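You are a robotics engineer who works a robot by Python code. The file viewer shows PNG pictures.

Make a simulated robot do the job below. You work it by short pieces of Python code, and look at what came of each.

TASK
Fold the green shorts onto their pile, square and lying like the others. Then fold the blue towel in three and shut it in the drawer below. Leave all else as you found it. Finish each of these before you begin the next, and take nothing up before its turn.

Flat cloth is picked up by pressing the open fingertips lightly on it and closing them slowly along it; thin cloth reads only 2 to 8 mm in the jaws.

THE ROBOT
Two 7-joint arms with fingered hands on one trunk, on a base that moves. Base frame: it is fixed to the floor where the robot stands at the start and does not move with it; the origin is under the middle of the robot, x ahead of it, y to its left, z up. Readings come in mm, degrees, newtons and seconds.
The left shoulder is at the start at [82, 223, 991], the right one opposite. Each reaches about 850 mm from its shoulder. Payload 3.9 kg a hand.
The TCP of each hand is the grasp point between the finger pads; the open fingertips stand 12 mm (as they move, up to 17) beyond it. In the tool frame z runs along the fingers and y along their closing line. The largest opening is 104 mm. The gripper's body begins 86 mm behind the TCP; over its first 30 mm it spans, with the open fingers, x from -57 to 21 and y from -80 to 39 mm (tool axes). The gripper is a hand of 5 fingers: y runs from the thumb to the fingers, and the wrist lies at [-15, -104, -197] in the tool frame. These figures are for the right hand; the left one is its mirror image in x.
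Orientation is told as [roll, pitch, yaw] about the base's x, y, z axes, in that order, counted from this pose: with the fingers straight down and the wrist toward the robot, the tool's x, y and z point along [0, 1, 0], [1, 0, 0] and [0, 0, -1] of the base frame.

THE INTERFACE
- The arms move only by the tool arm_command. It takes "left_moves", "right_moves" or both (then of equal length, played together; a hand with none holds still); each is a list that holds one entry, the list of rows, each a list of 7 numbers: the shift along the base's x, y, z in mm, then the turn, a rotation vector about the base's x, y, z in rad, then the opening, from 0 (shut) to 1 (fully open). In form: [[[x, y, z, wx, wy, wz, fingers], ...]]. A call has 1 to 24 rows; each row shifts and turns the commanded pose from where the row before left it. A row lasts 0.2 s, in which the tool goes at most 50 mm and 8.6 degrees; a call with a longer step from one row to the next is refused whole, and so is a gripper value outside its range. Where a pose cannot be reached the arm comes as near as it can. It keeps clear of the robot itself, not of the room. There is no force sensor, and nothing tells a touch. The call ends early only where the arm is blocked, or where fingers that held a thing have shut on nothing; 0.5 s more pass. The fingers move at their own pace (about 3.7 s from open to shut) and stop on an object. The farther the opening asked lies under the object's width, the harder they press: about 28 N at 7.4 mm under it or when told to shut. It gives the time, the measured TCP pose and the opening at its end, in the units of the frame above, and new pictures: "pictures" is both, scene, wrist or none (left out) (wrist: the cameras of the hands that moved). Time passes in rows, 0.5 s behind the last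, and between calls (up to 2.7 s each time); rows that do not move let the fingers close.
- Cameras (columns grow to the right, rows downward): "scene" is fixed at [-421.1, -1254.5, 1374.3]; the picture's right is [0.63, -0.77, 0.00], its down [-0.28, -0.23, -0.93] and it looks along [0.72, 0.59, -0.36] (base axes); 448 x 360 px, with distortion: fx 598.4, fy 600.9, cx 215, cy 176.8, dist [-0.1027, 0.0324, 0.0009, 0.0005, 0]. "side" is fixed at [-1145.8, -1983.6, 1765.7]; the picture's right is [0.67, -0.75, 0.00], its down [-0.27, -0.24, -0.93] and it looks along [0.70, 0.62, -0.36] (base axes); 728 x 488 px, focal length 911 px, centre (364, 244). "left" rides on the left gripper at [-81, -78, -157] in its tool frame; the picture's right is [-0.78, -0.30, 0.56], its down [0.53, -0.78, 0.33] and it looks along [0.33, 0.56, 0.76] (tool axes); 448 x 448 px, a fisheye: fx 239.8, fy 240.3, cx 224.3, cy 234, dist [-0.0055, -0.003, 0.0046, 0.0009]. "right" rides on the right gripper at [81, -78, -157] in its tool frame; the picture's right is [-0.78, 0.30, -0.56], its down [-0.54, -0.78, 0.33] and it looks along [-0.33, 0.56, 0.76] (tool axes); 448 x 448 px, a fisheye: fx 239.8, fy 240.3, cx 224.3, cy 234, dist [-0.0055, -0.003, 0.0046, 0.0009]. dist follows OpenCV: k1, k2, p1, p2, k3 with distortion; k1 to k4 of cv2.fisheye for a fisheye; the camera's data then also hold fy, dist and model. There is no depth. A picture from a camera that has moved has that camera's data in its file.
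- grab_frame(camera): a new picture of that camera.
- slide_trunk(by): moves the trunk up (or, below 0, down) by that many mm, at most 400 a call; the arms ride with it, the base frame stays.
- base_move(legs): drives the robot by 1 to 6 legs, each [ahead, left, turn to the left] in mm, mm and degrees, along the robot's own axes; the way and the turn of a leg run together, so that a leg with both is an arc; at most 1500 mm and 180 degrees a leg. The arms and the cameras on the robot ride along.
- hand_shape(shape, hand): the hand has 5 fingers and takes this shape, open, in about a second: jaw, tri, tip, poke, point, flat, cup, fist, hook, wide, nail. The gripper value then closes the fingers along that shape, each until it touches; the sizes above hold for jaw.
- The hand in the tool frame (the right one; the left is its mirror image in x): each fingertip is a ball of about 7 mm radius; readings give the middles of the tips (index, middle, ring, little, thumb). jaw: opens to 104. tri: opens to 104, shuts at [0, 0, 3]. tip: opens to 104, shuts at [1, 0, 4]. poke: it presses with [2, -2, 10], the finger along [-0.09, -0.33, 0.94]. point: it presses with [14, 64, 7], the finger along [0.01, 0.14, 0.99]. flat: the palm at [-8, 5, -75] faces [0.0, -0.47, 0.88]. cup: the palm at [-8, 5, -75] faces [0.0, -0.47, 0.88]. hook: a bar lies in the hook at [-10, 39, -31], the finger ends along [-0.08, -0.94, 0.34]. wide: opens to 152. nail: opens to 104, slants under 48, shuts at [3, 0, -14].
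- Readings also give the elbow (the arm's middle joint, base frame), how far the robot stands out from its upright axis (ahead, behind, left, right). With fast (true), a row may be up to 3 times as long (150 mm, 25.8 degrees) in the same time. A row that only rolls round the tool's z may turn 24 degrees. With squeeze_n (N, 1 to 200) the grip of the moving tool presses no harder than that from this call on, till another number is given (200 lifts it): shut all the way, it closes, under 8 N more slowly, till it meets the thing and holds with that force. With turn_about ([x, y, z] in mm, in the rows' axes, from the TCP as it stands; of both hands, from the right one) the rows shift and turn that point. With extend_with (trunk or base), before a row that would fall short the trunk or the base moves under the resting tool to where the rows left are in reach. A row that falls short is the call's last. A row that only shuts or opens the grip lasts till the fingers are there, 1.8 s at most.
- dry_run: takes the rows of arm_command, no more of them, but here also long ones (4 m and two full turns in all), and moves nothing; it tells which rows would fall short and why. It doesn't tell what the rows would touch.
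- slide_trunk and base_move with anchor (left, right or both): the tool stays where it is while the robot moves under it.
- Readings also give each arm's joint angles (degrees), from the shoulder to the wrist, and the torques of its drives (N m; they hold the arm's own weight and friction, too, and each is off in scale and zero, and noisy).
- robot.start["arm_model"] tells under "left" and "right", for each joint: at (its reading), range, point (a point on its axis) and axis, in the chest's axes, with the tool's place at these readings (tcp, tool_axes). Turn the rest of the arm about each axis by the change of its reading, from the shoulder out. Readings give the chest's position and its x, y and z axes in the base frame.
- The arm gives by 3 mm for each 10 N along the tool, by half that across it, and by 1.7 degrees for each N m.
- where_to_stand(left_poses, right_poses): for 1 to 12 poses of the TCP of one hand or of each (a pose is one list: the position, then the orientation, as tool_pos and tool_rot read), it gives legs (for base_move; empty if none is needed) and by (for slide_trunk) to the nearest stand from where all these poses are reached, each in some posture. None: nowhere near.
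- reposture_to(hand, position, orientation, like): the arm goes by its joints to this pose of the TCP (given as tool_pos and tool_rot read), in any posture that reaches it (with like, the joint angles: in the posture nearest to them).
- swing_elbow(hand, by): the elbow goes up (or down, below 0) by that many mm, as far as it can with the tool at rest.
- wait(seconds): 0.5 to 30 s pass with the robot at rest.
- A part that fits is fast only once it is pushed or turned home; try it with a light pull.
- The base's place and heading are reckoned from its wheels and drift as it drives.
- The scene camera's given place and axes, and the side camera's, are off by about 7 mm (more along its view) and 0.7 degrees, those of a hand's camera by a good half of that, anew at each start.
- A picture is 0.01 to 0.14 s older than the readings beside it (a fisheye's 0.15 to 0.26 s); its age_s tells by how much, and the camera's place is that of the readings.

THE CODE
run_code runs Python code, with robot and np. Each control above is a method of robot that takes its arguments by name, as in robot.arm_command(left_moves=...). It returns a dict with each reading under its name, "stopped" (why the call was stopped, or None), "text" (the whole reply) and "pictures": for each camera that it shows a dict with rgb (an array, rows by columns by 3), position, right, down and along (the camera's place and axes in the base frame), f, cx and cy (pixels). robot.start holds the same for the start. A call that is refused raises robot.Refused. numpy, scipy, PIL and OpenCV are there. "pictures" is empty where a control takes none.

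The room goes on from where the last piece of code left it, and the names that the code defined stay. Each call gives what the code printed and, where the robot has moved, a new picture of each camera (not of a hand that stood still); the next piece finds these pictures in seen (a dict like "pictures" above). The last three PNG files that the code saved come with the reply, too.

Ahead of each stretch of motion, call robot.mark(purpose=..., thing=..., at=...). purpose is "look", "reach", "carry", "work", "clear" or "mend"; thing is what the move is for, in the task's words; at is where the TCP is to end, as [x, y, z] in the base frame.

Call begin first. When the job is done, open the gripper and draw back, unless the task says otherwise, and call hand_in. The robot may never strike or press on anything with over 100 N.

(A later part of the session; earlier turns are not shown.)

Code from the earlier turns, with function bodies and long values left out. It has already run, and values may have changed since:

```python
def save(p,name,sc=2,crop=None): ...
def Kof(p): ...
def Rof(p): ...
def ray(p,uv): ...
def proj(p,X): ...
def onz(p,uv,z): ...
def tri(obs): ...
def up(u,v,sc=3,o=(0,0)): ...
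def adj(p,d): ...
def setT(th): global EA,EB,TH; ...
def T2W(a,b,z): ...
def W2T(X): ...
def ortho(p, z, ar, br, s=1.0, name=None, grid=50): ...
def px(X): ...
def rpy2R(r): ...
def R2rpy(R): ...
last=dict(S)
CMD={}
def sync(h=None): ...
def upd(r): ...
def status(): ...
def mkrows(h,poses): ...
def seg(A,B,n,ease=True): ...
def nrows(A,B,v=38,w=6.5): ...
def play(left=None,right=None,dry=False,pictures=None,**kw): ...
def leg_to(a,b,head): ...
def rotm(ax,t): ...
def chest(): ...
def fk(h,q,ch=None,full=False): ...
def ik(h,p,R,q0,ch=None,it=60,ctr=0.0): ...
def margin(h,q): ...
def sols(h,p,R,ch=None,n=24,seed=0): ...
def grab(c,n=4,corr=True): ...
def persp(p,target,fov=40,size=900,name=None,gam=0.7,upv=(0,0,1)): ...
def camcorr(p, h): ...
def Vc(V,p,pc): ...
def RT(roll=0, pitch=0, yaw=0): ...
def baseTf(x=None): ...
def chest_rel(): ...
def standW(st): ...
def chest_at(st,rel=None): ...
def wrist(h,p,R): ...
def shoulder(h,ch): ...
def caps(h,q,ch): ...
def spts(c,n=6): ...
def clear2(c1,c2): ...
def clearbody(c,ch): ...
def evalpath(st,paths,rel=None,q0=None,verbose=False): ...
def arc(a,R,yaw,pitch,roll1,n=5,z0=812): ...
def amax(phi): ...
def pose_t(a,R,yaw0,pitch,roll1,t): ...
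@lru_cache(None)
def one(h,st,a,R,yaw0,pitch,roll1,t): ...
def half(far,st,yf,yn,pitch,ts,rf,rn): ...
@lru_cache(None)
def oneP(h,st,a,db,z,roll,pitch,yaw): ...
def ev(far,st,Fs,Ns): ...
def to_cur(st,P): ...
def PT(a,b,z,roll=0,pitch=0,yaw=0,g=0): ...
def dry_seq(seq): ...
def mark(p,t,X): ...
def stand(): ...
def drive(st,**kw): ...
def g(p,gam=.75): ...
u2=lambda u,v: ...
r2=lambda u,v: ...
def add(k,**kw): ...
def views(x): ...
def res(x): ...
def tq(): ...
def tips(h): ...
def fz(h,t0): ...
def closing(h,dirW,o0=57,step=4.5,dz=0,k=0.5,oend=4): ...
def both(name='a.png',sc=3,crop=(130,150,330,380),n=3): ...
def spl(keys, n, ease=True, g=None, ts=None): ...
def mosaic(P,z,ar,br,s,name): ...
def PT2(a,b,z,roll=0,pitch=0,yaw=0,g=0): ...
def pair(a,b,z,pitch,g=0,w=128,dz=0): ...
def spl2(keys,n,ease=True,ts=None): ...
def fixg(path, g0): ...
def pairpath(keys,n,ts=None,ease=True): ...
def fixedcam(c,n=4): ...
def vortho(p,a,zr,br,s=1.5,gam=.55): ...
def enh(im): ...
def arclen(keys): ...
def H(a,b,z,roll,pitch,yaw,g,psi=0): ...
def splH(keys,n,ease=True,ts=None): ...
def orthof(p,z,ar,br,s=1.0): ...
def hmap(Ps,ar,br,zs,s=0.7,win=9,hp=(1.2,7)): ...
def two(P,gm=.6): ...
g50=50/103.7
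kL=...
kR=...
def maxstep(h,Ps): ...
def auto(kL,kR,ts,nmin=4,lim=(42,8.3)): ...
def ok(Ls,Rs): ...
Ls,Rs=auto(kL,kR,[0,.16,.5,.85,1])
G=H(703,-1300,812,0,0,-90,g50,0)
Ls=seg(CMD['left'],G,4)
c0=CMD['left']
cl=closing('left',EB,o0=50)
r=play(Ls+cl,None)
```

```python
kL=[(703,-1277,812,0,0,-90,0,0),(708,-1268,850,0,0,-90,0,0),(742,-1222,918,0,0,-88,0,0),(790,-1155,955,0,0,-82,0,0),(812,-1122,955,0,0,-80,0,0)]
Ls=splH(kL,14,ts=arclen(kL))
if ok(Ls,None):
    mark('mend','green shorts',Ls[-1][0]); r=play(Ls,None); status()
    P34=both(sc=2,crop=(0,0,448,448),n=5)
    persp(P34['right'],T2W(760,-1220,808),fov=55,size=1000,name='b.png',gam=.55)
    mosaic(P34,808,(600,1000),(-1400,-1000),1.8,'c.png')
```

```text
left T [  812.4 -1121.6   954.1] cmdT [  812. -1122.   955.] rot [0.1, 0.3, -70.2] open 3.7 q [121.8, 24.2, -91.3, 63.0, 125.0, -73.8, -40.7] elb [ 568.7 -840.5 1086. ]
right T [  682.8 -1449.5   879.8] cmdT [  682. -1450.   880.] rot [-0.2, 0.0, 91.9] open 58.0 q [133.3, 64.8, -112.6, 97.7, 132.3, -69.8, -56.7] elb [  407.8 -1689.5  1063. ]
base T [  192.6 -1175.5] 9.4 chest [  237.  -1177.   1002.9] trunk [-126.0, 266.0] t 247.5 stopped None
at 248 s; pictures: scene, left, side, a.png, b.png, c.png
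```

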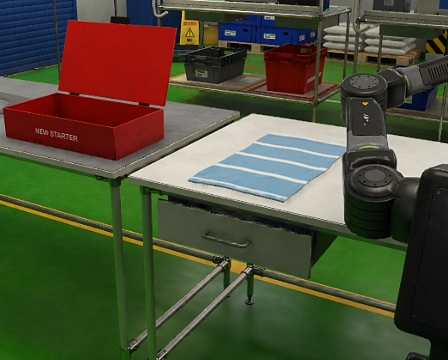

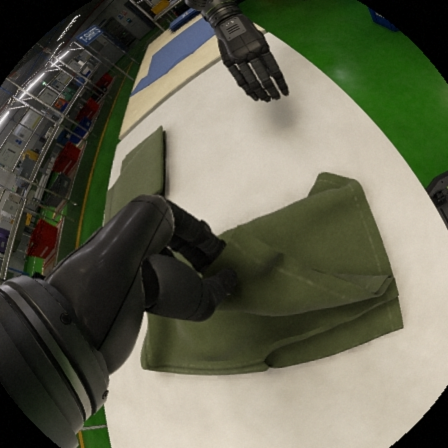

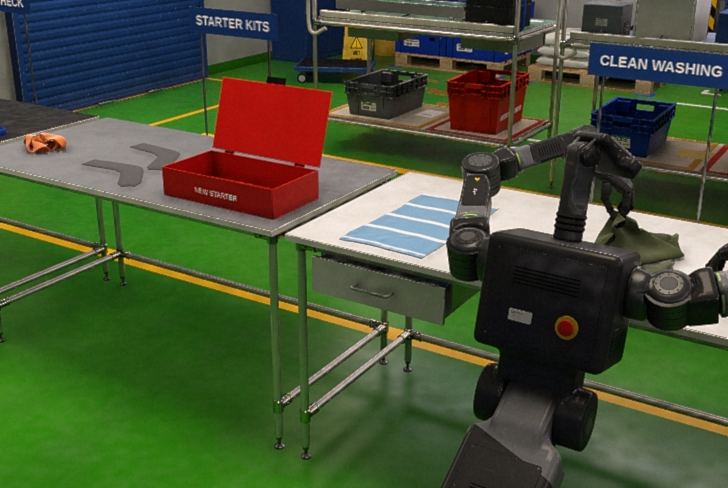

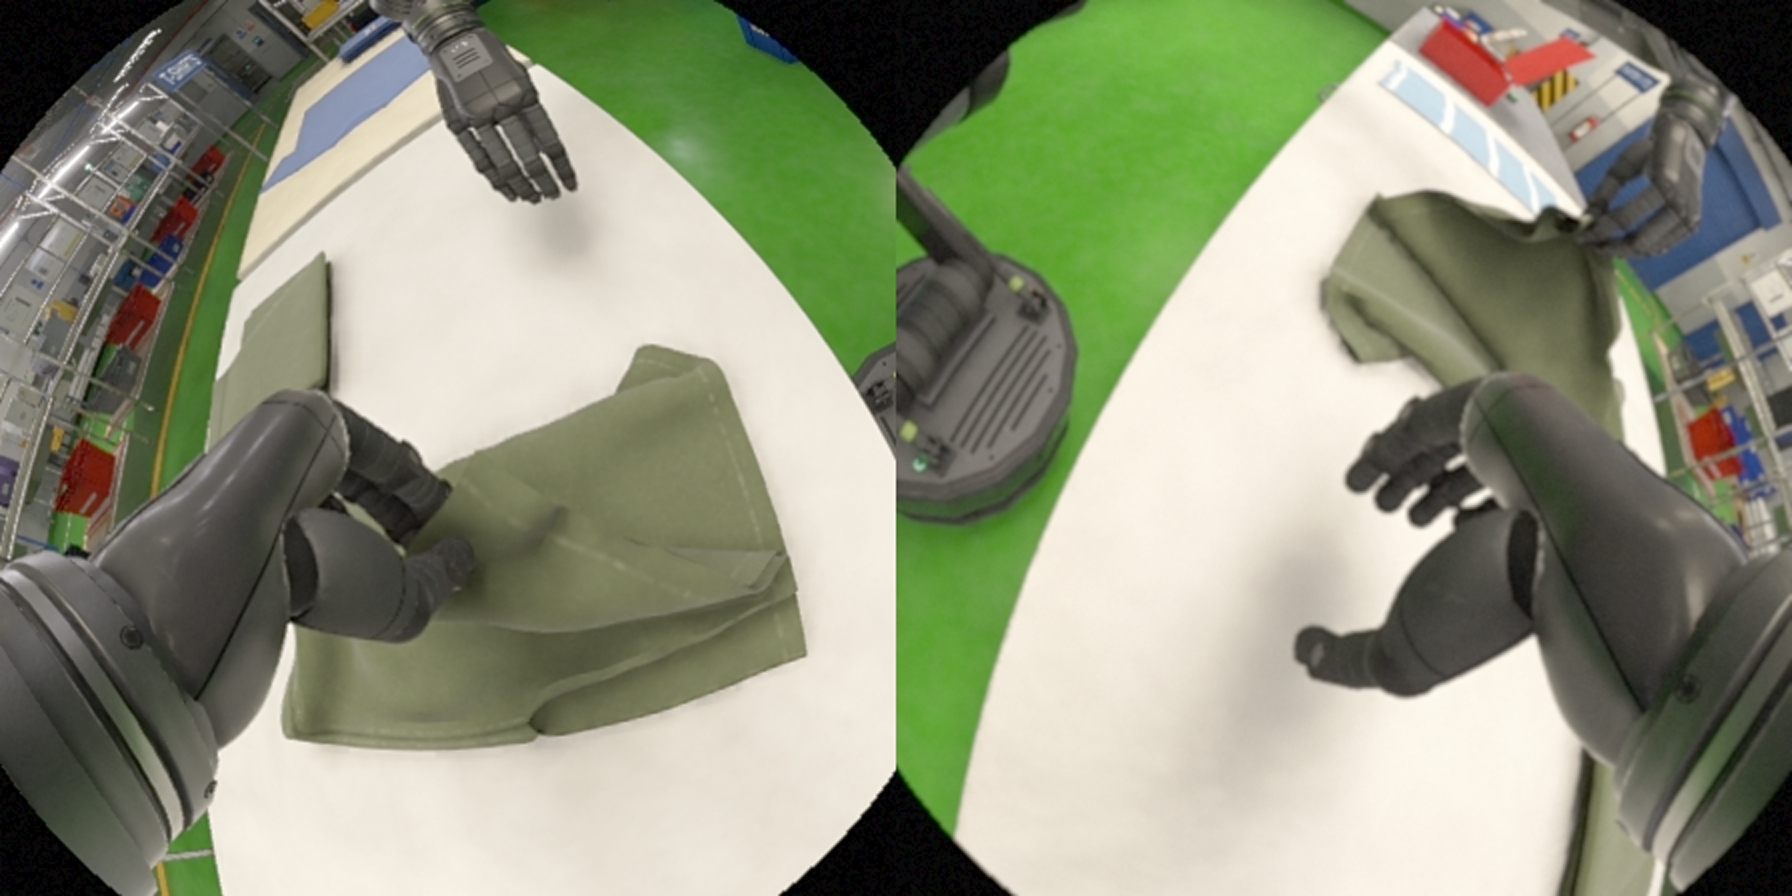

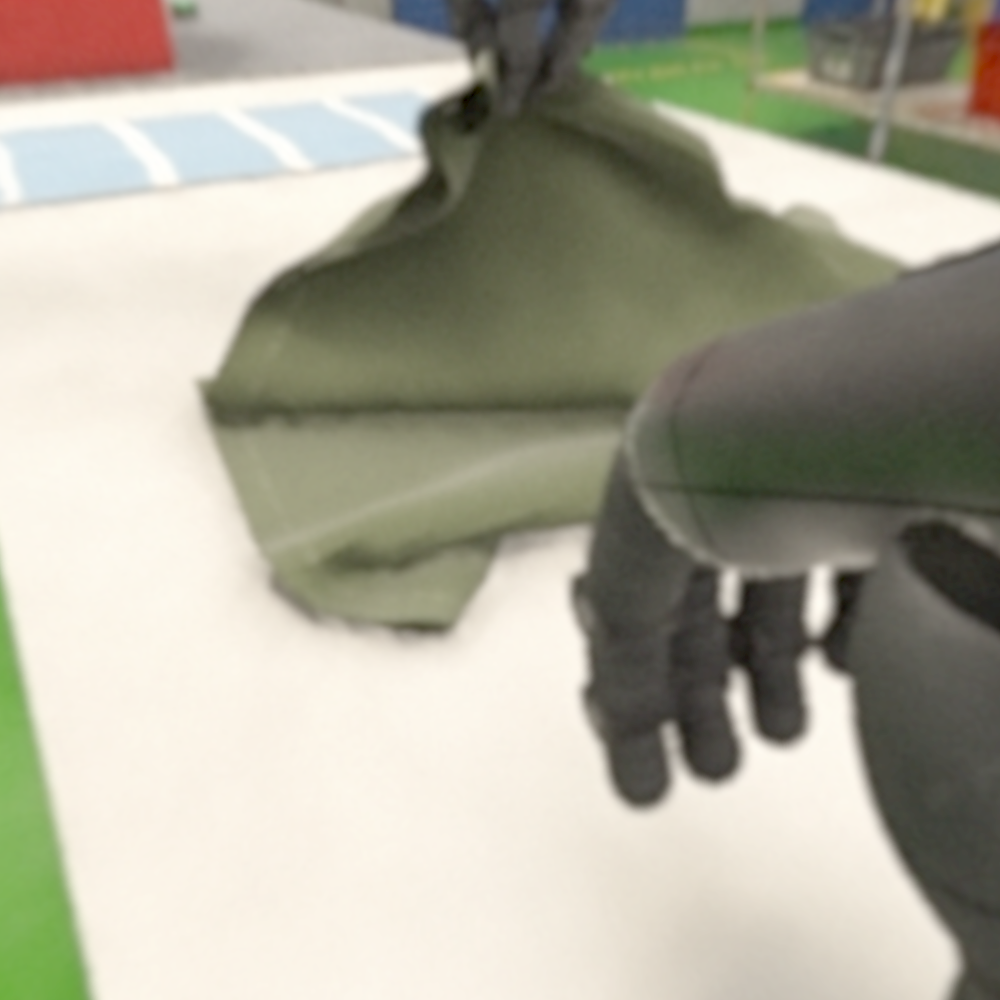

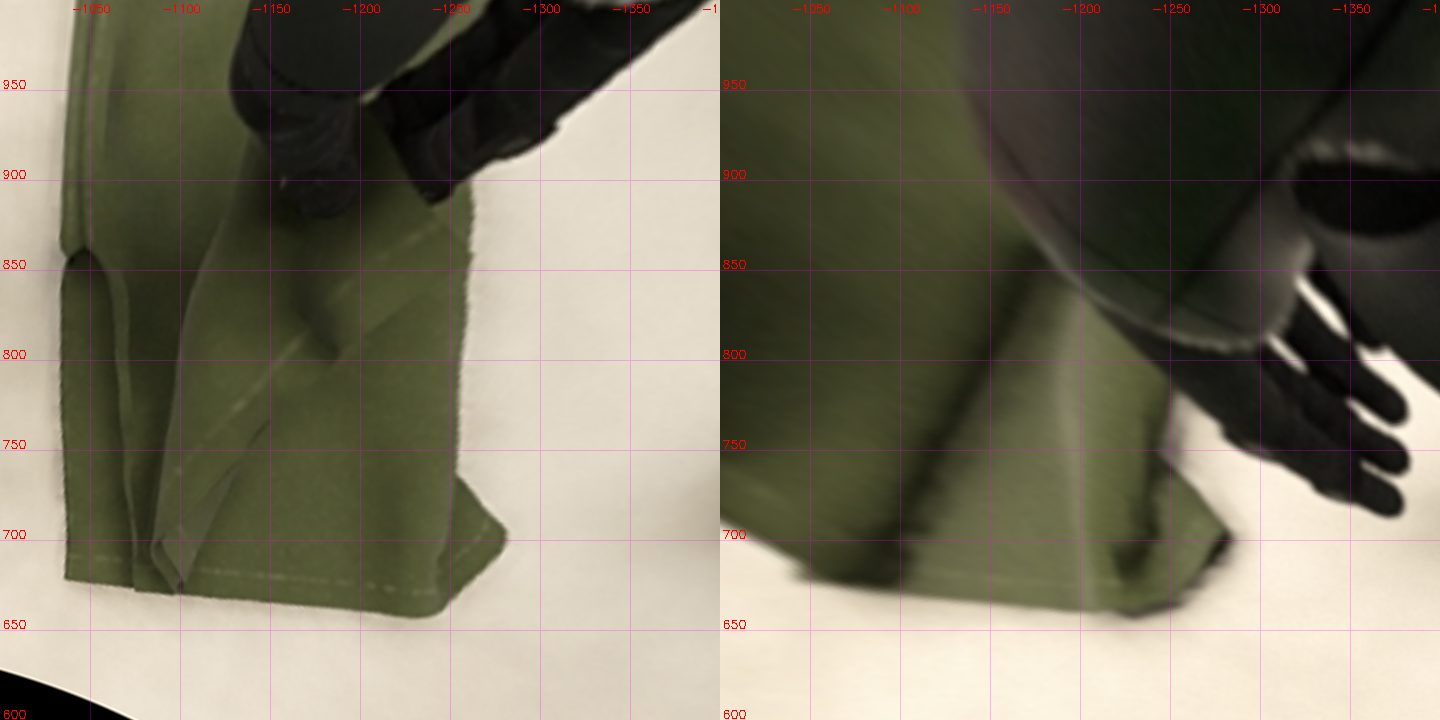

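```python
def tipkey(h,i,a,b,z,roll,pitch,yaw,g_,psi=0,tip=None):
    t=np.array(last[h+'_fingertips'][i]) if tip is None else np.array(tip)
    P=H(a,b,z,roll,pitch,yaw,g_,psi); q=W2T(P[0]-P[1]@t)
    return (q[0],q[1],q[2],roll,pitch,yaw,g_,psi)
print(last['right_fingertips'])
k1=tipkey('right',0,700,-1272,842,-3,-18,82,.55)
k2=tipkey('right',0,700,-1268,807.5,-3,-18,82,.55)
kR=[(682,-1450,880,0,0,82,.55,0),tuple((np.array((682,-1450,880,0,0,82,.55,0))*.4+np.array(k1)*.6)+[0,0,12,0,0,0,0,0]),k1,k2]
Rs=splH(kR,11,ts=[0,.38,.72,1])
k3=tipkey('right',0,686,-1288,807.5,-3,-18,80,.55); k4=tipkey('right',0,658,-1302,807.5,-3,-18,76,.55)
Rs2=splH([k2,k3,k4],8,ts=arclen([k2,k3,k4]))
print(maxstep('right',Rs+Rs2))
if ok(None,Rs+Rs2):
    mark('mend','green shorts',Rs2[-1][0]); r=play(None,Rs+[Rs[-1]]+Rs2); status(); print(tips('right'))
    P35=both(sc=2,crop=(0,0,448,448),n=5)
    persp(P35['right'],T2W(780,-1250,808),fov=65,size=1000,name='b.png',gam=.55)
    mosaic(P35,808,(600,1000),(-1400,-1000),1.8,'c.png')
```

```text
[[5.6, 36.2, 3.3], [-11.4, 35.7, 5.1], [-27.5, 36.9, 0.1], [-42.9, 37.9, -12.0], [-0.2, -37.0, 3.2]]
(np.float64(25.635930889073933), np.float64(3.2339302222006916))
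left T [  812.  -1121.3   954.4] cmdT [  812. -1122.   955.] rot [0.1, 0.3, -70.2] open 3.7 q [121.7, 24.2, -91.4, 63.0, 125.0, -73.7, -40.7] elb [ 568.7 -840.5 1086. ]
right T [  654.6 -1336.1   813.9] cmdT [  653.2 -1338.3   811.4] rot [-18.5, -2.2, 85.7] open 57.7 q [133.7, 62.1, -122.3, 128.8, 87.5, -35.0, -14.4] elb [  419.2 -1682.4  1068. ]
base T [  192.6 -1175.5] 9.4 chest [  236.3 -1176.5  1003.3] trunk [-126.0, 266.0] t 252.5 stopped None
[[  657.7 -1300.8   808.9]
 [  675.5 -1304.5   814.1]
 [  689.  -1307.1   823.9]
 [  699.5 -1309.4   840.3]
 [  646.7 -1372.1   809.5]]
at 253 s; pictures: scene, right, side, a.png, b.png, c.png
```

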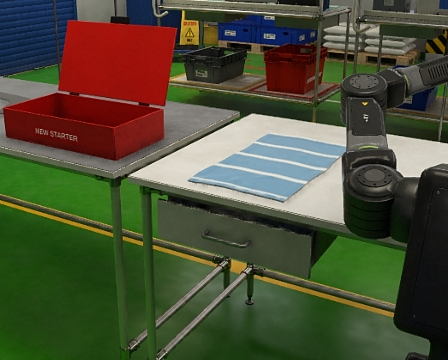

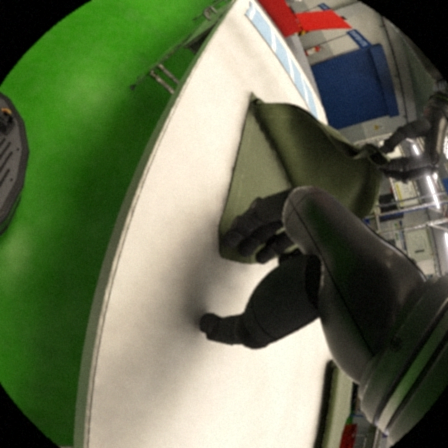

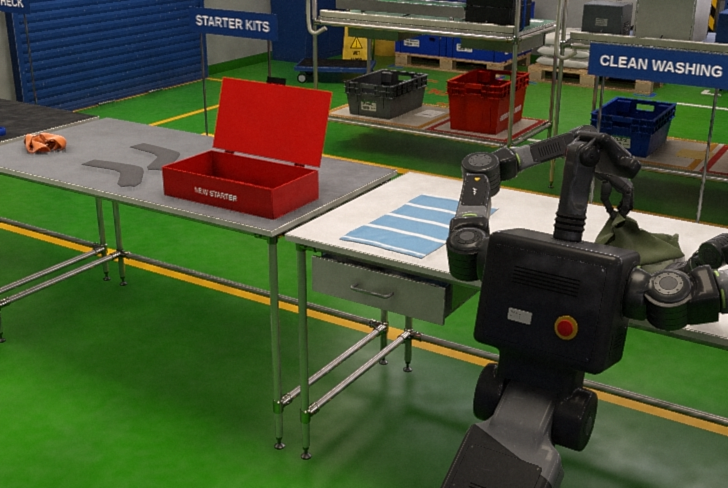

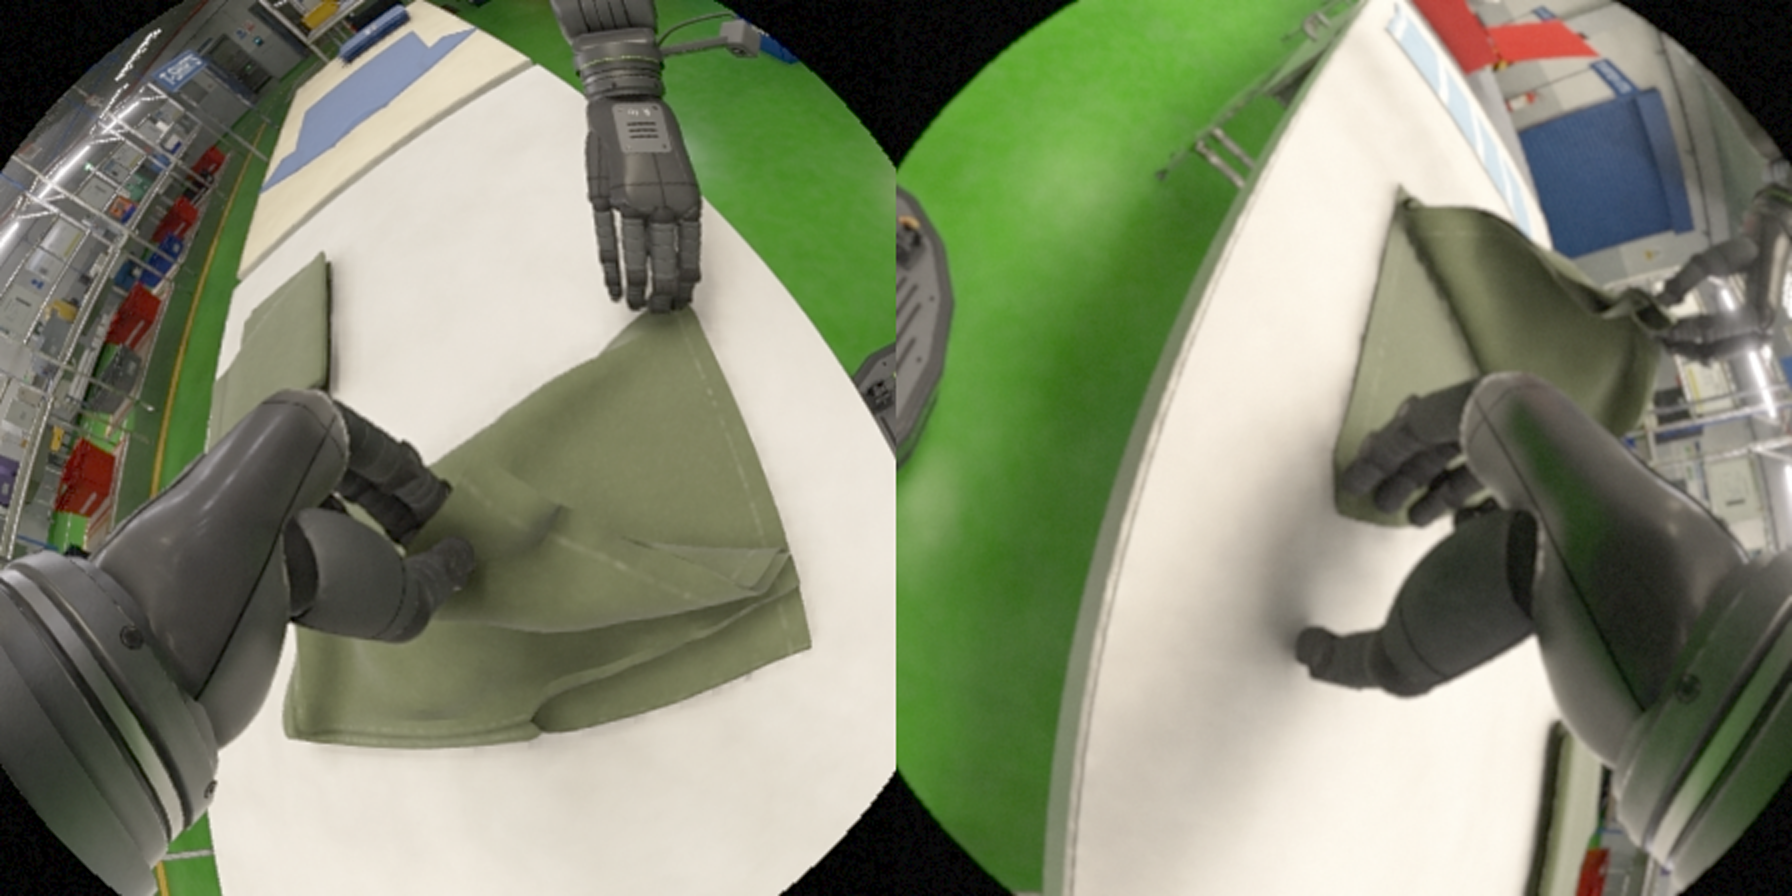

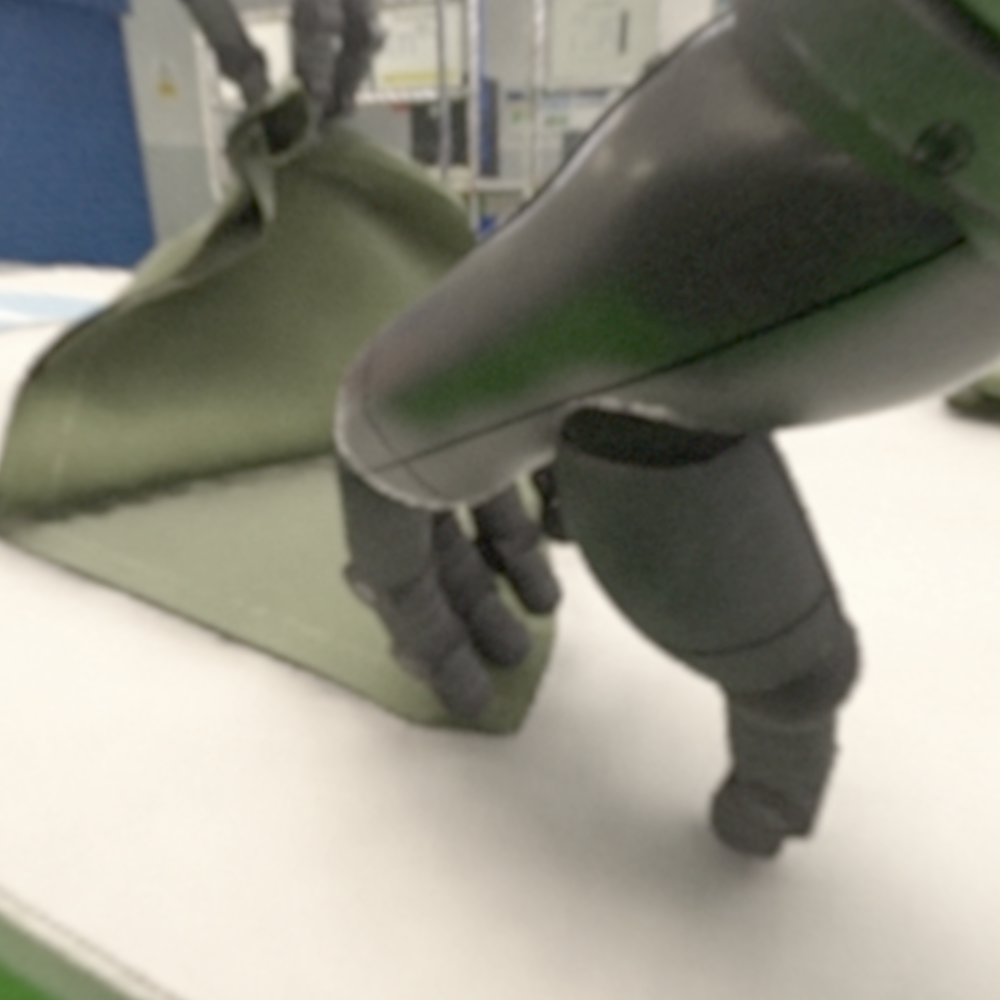

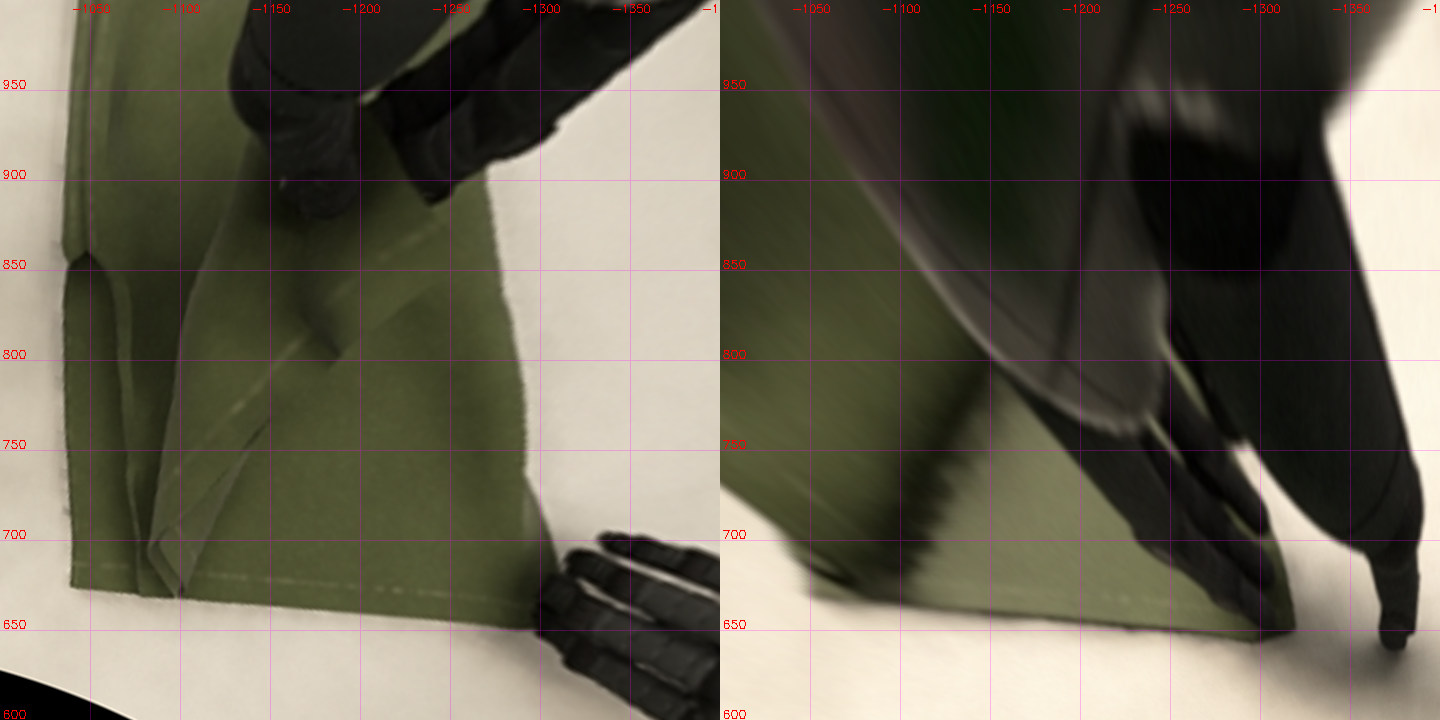

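```python
g43=44/103.7
k0=tuple(k4)
kA=(664,-1322,834,-2,-10,80,.48,0); kB=(676,-1297,828,0,-2,85,g43,0); kC=(676,-1296,812,0,0,85,g43,0)
Rs=splH([k0,kA,kB,kC],8,ts=[0,.33,.7,1])
c0=CMD['right']; CMD['right']=Rs[-1]; dv=rotm([0,0,1],np.radians(-5))@EB; cl=closing('right',dv,o0=44); CMD['right']=c0
print(maxstep('right',Rs+cl))
if ok(None,Rs+cl):
    mark('mend','green shorts',cl[-1][0]); r=play(None,Rs+cl); status(); print(tips('right'))
    P36=both(sc=2,crop=(0,0,448,448),n=3)
```

```text
(np.float64(14.406940380695453), np.float64(4.90963178650016))
left T [  812.  -1121.1   954.5] cmdT [  812. -1122.   955.] rot [0.1, 0.3, -70.2] open 3.7 q [122.2, 24.3, -91.2, 63.2, 125.0, -73.9, -40.4] elb [ 568.9 -839.5 1085. ]
right T [  678.2 -1275.1   813.5] cmdT [  677.7 -1276.1   812. ] rot [0.1, -0.1, 95.0] open 7.8 q [124.7, 44.6, -112.8, 106.1, 124.5, -47.0, -39.1] elb [  502.7 -1617.9  1070. ]
base T [  192.6 -1175.5] 9.4 chest [  237.6 -1176.3  1001.1] trunk [-126.0, 266.0] t 256.9 stopped None
[[  674.2 -1262.8   810.1]
 [  690.5 -1267.2   812.1]
 [  706.3 -1272.    813.2]
 [  721.7 -1271.3   825.2]
 [  678.2 -1275.3   815.9]]
at 258 s; pictures: scene, right, side, a.png
```

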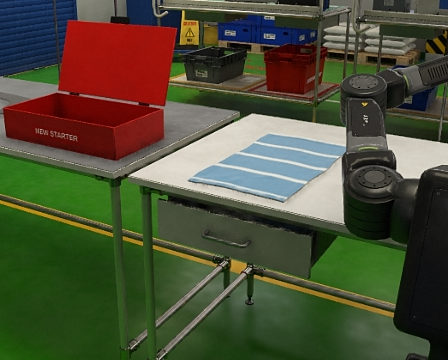

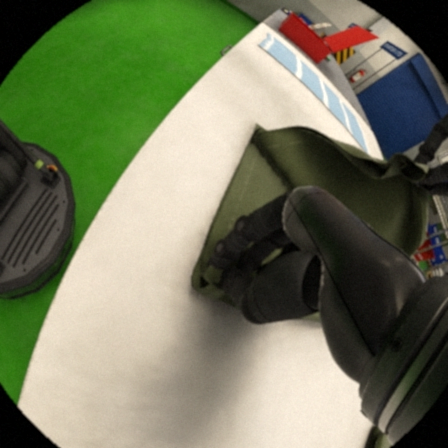

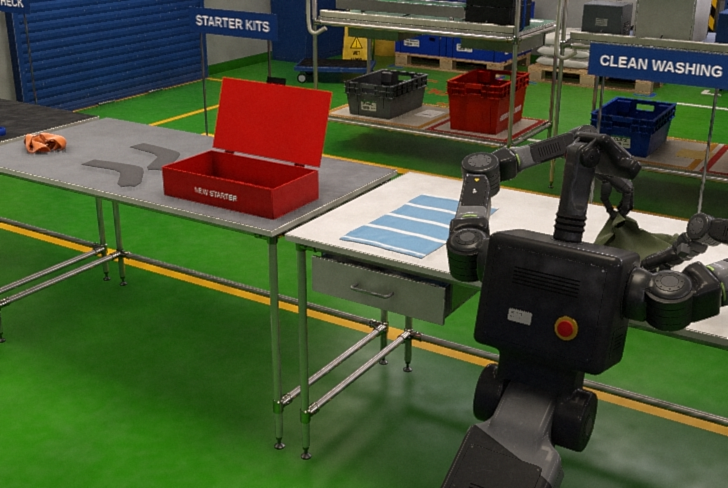

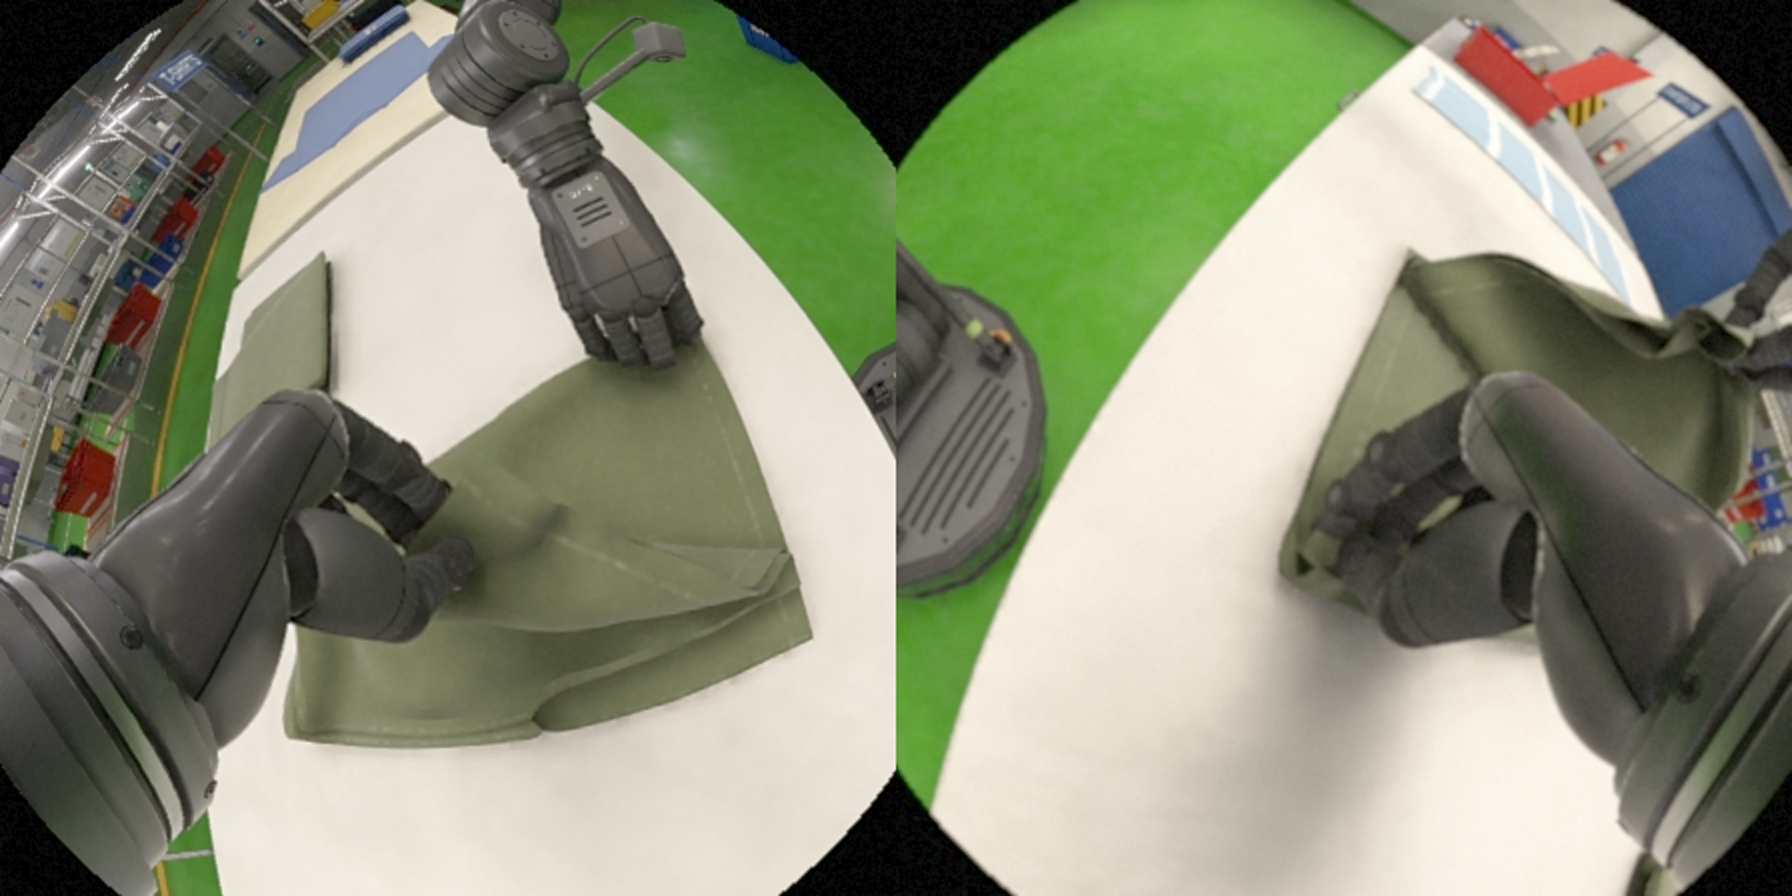

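```python
kR=[(677.7,-1276.1,812,0,0,85,0,0),(679,-1274,850,0,0,85,0,0),(688,-1260,905,0,0,85,0,0)]
Rs=splH(kR,7,ts=arclen(kR))
if ok(None,Rs):
    mark('mend','green shorts',Rs[-1][0]); r=play(None,Rs); status()
    P37=both(sc=2,crop=(0,0,448,448),n=4)
    persp(P37['right'],T2W(760,-1270,850),fov=65,size=1000,name='b.png',gam=.5)
    persp(P37['left'],T2W(780,-1270,840),fov=60,size=1000,name='c.png',gam=.5)
```

```text
left T [  812.2 -1121.2   954.4] cmdT [  812. -1122.   955.] rot [0.1, 0.3, -70.2] open 3.7 q [121.8, 24.3, -91.4, 63.2, 125.0, -73.7, -40.6] elb [ 568.9 -839.5 1086. ]
right T [  688.1 -1259.5   905.1] cmdT [  688. -1260.   905.] rot [0.1, 0.0, 95.1] open 0.0 q [131.8, 40.8, -107.5, 100.0, 131.6, -56.5, -36.9] elb [  501.5 -1601.4  1110. ]
base T [  192.6 -1175.5] 9.4 chest [  237.1 -1176.2  1003.4] trunk [-126.0, 266.0] t 260.2 stopped None
at 260 s; pictures: scene, right, side, a.png, b.png, c.png
```

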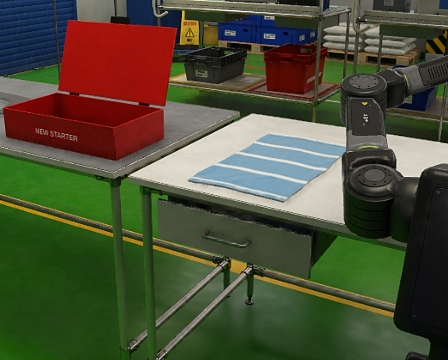

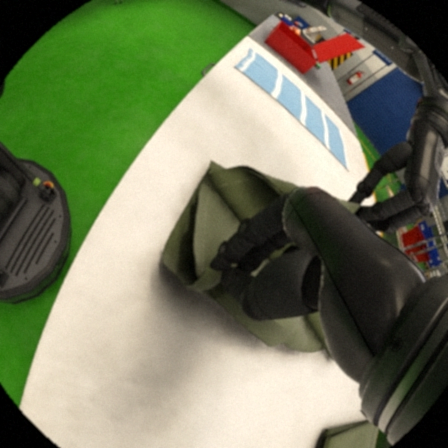

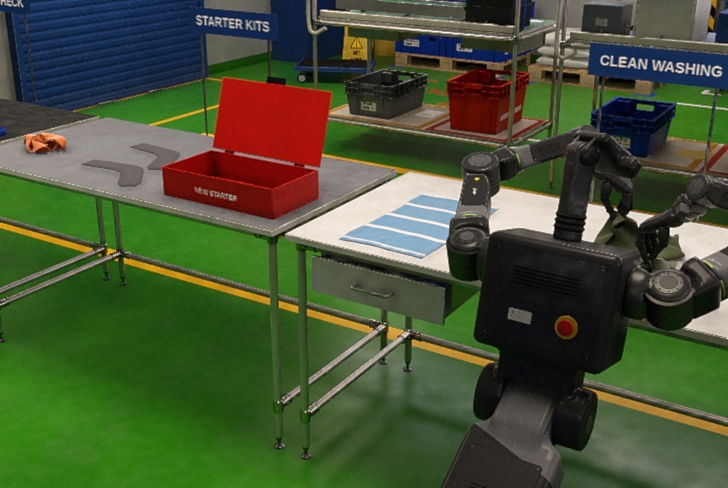

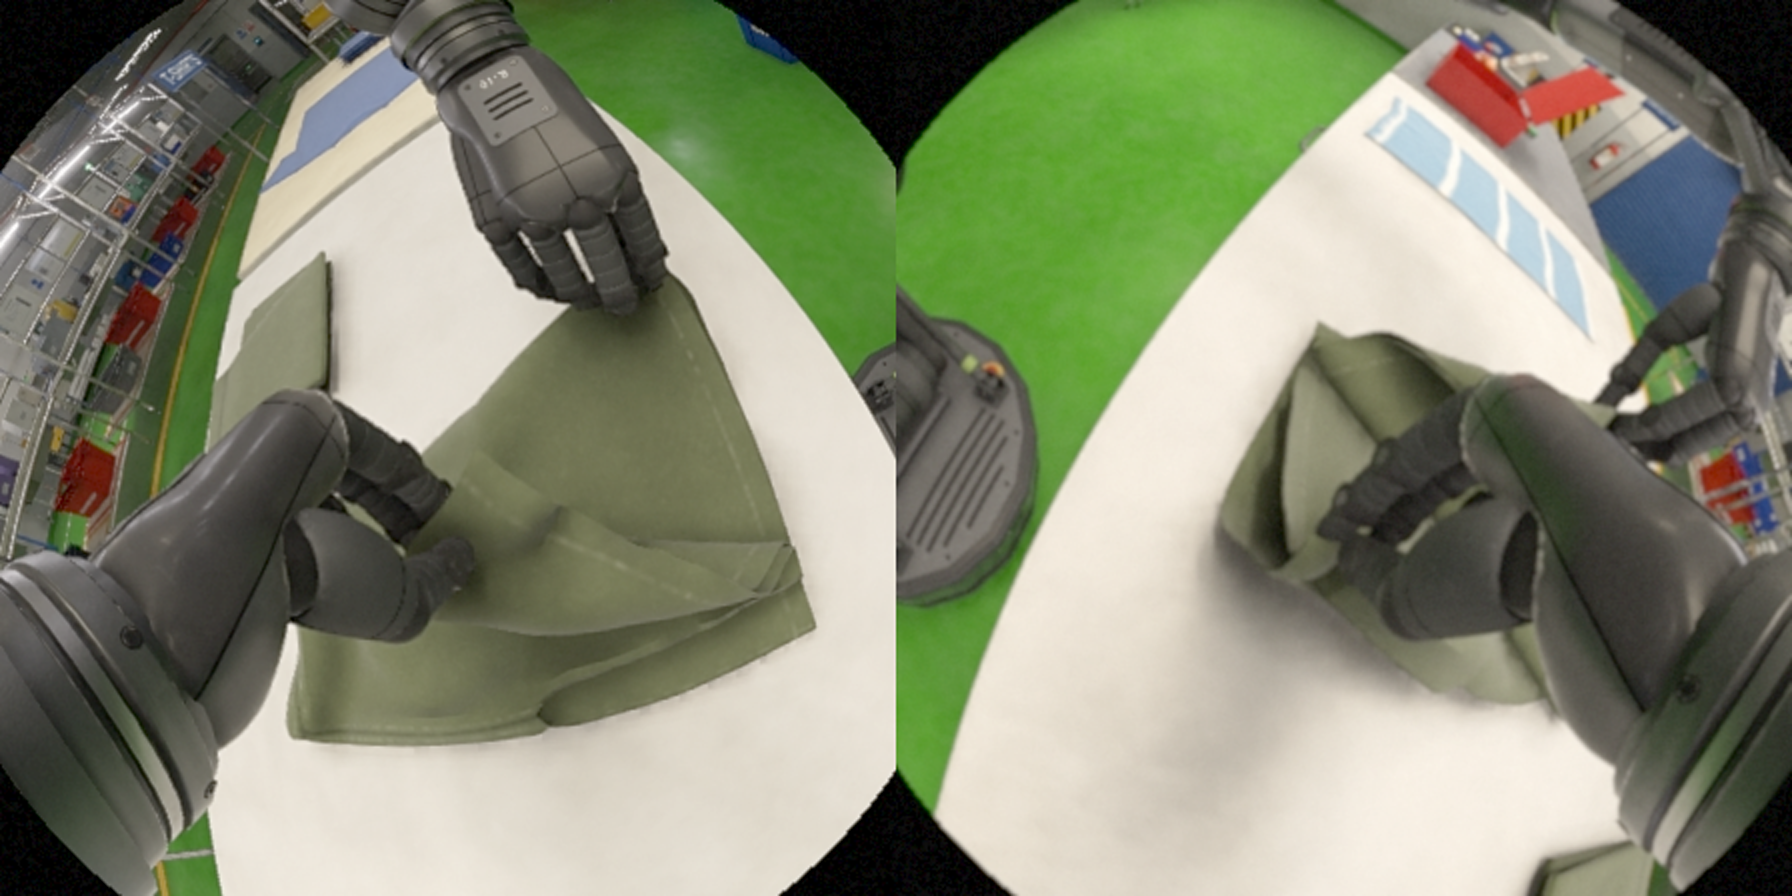

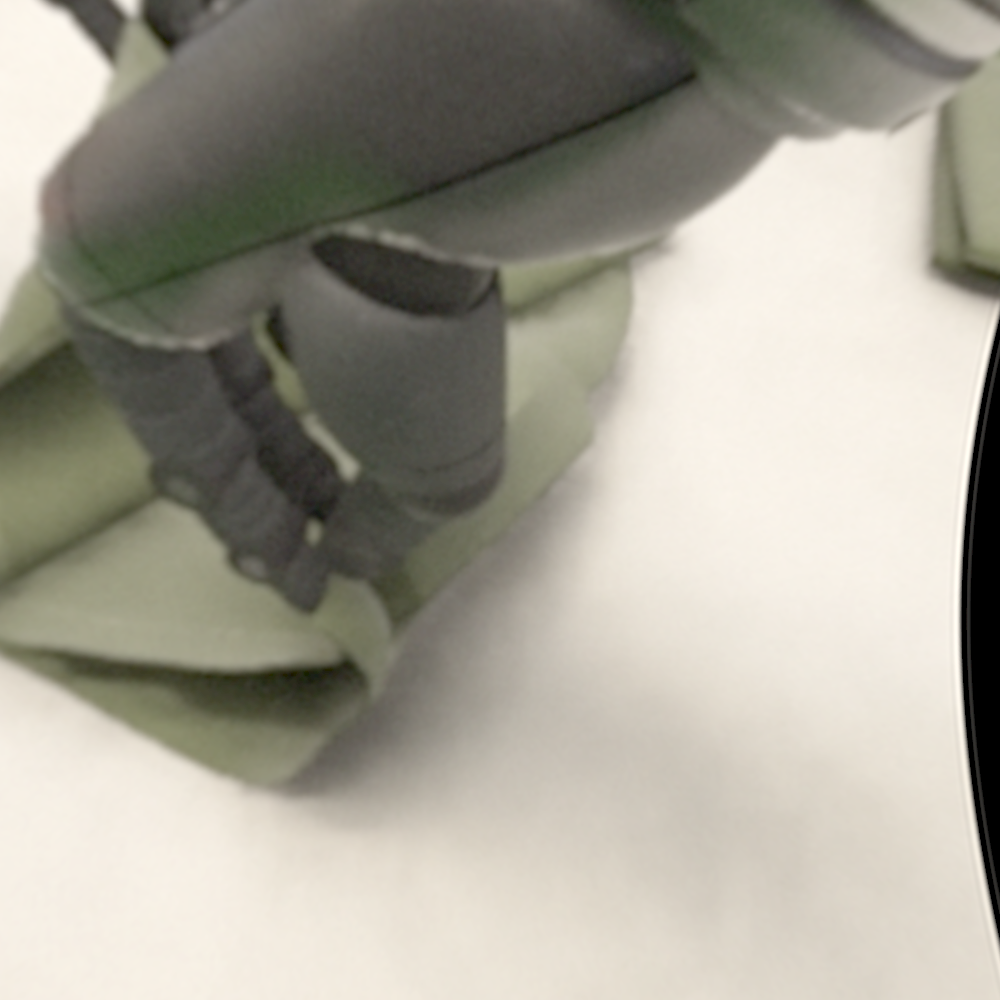

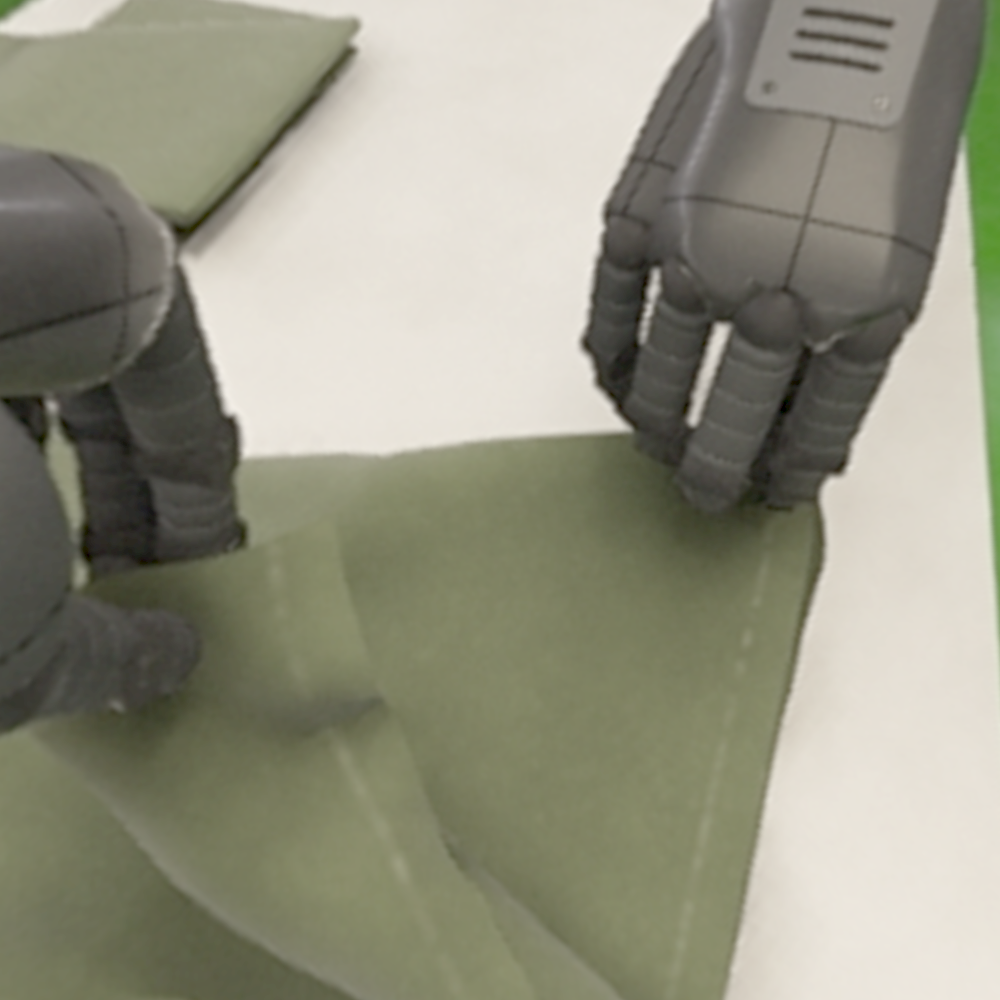

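```python
kR=[(688,-1260,905,0,0,85,0,0),(679,-1278,865,0,0,85,0,0),(674,-1287,832,0,0,85,0,0),(673,-1288,816,0,0,85,0,0)]
Rs=splH(kR,8,ts=arclen(kR))
def opening(P,dirW,o1=50,step=5.5,k=.5,dz=0,o0=4):
    p,R,_=P; out=[]; o=14.
    while True:
        out.append([p+dirW*k*(o-o0)+[0,0,dz*(o-o0)/(o1-o0)],R,o/103.7])
        if o>=o1: break
        o=min(o1,o+step)
    return out
op=opening(Rs[-1],-dv,o1=52)
if ok(None,Rs+op):
    mark('mend','green shorts',op[-1][0]); r=play(None,Rs+op); status(); print(tips('right'))
    P38=both(sc=2,crop=(0,0,448,448),n=4)
    mosaic(P38,808,(600,1000),(-1400,-1000),1.8,'c.png')
    persp(P38['right'],T2W(760,-1290,810),fov=65,size=1000,name='b.png',gam=.5)
```

```text
left T [  812.1 -1121.5   954.4] cmdT [  812. -1122.   955.] rot [0.1, 0.3, -70.2] open 3.7 q [121.9, 24.2, -91.3, 63.1, 125.0, -73.7, -40.5] elb [ 568.9 -839.5 1086. ]
right T [  670.7 -1312.2   815.7] cmdT [  670.9 -1311.9   816. ] rot [0.1, 0.0, 95.0] open 49.9 q [125.1, 50.7, -113.1, 107.7, 125.2, -49.9, -43.1] elb [  478. -1643.  1065.]
base T [  192.6 -1175.5] 9.4 chest [  237.1 -1176.6  1002.7] trunk [-126.0, 266.0] t 263.9 stopped None
[[  667.7 -1278.4   811.7]
 [  684.1 -1279.7   810.8]
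 [  701.3 -1282.4   815.4]
 [  716.7 -1281.    827.2]
 [  667.3 -1345.7   812.7]]
at 264 s; pictures: scene, right, side, a.png, c.png, b.png
```

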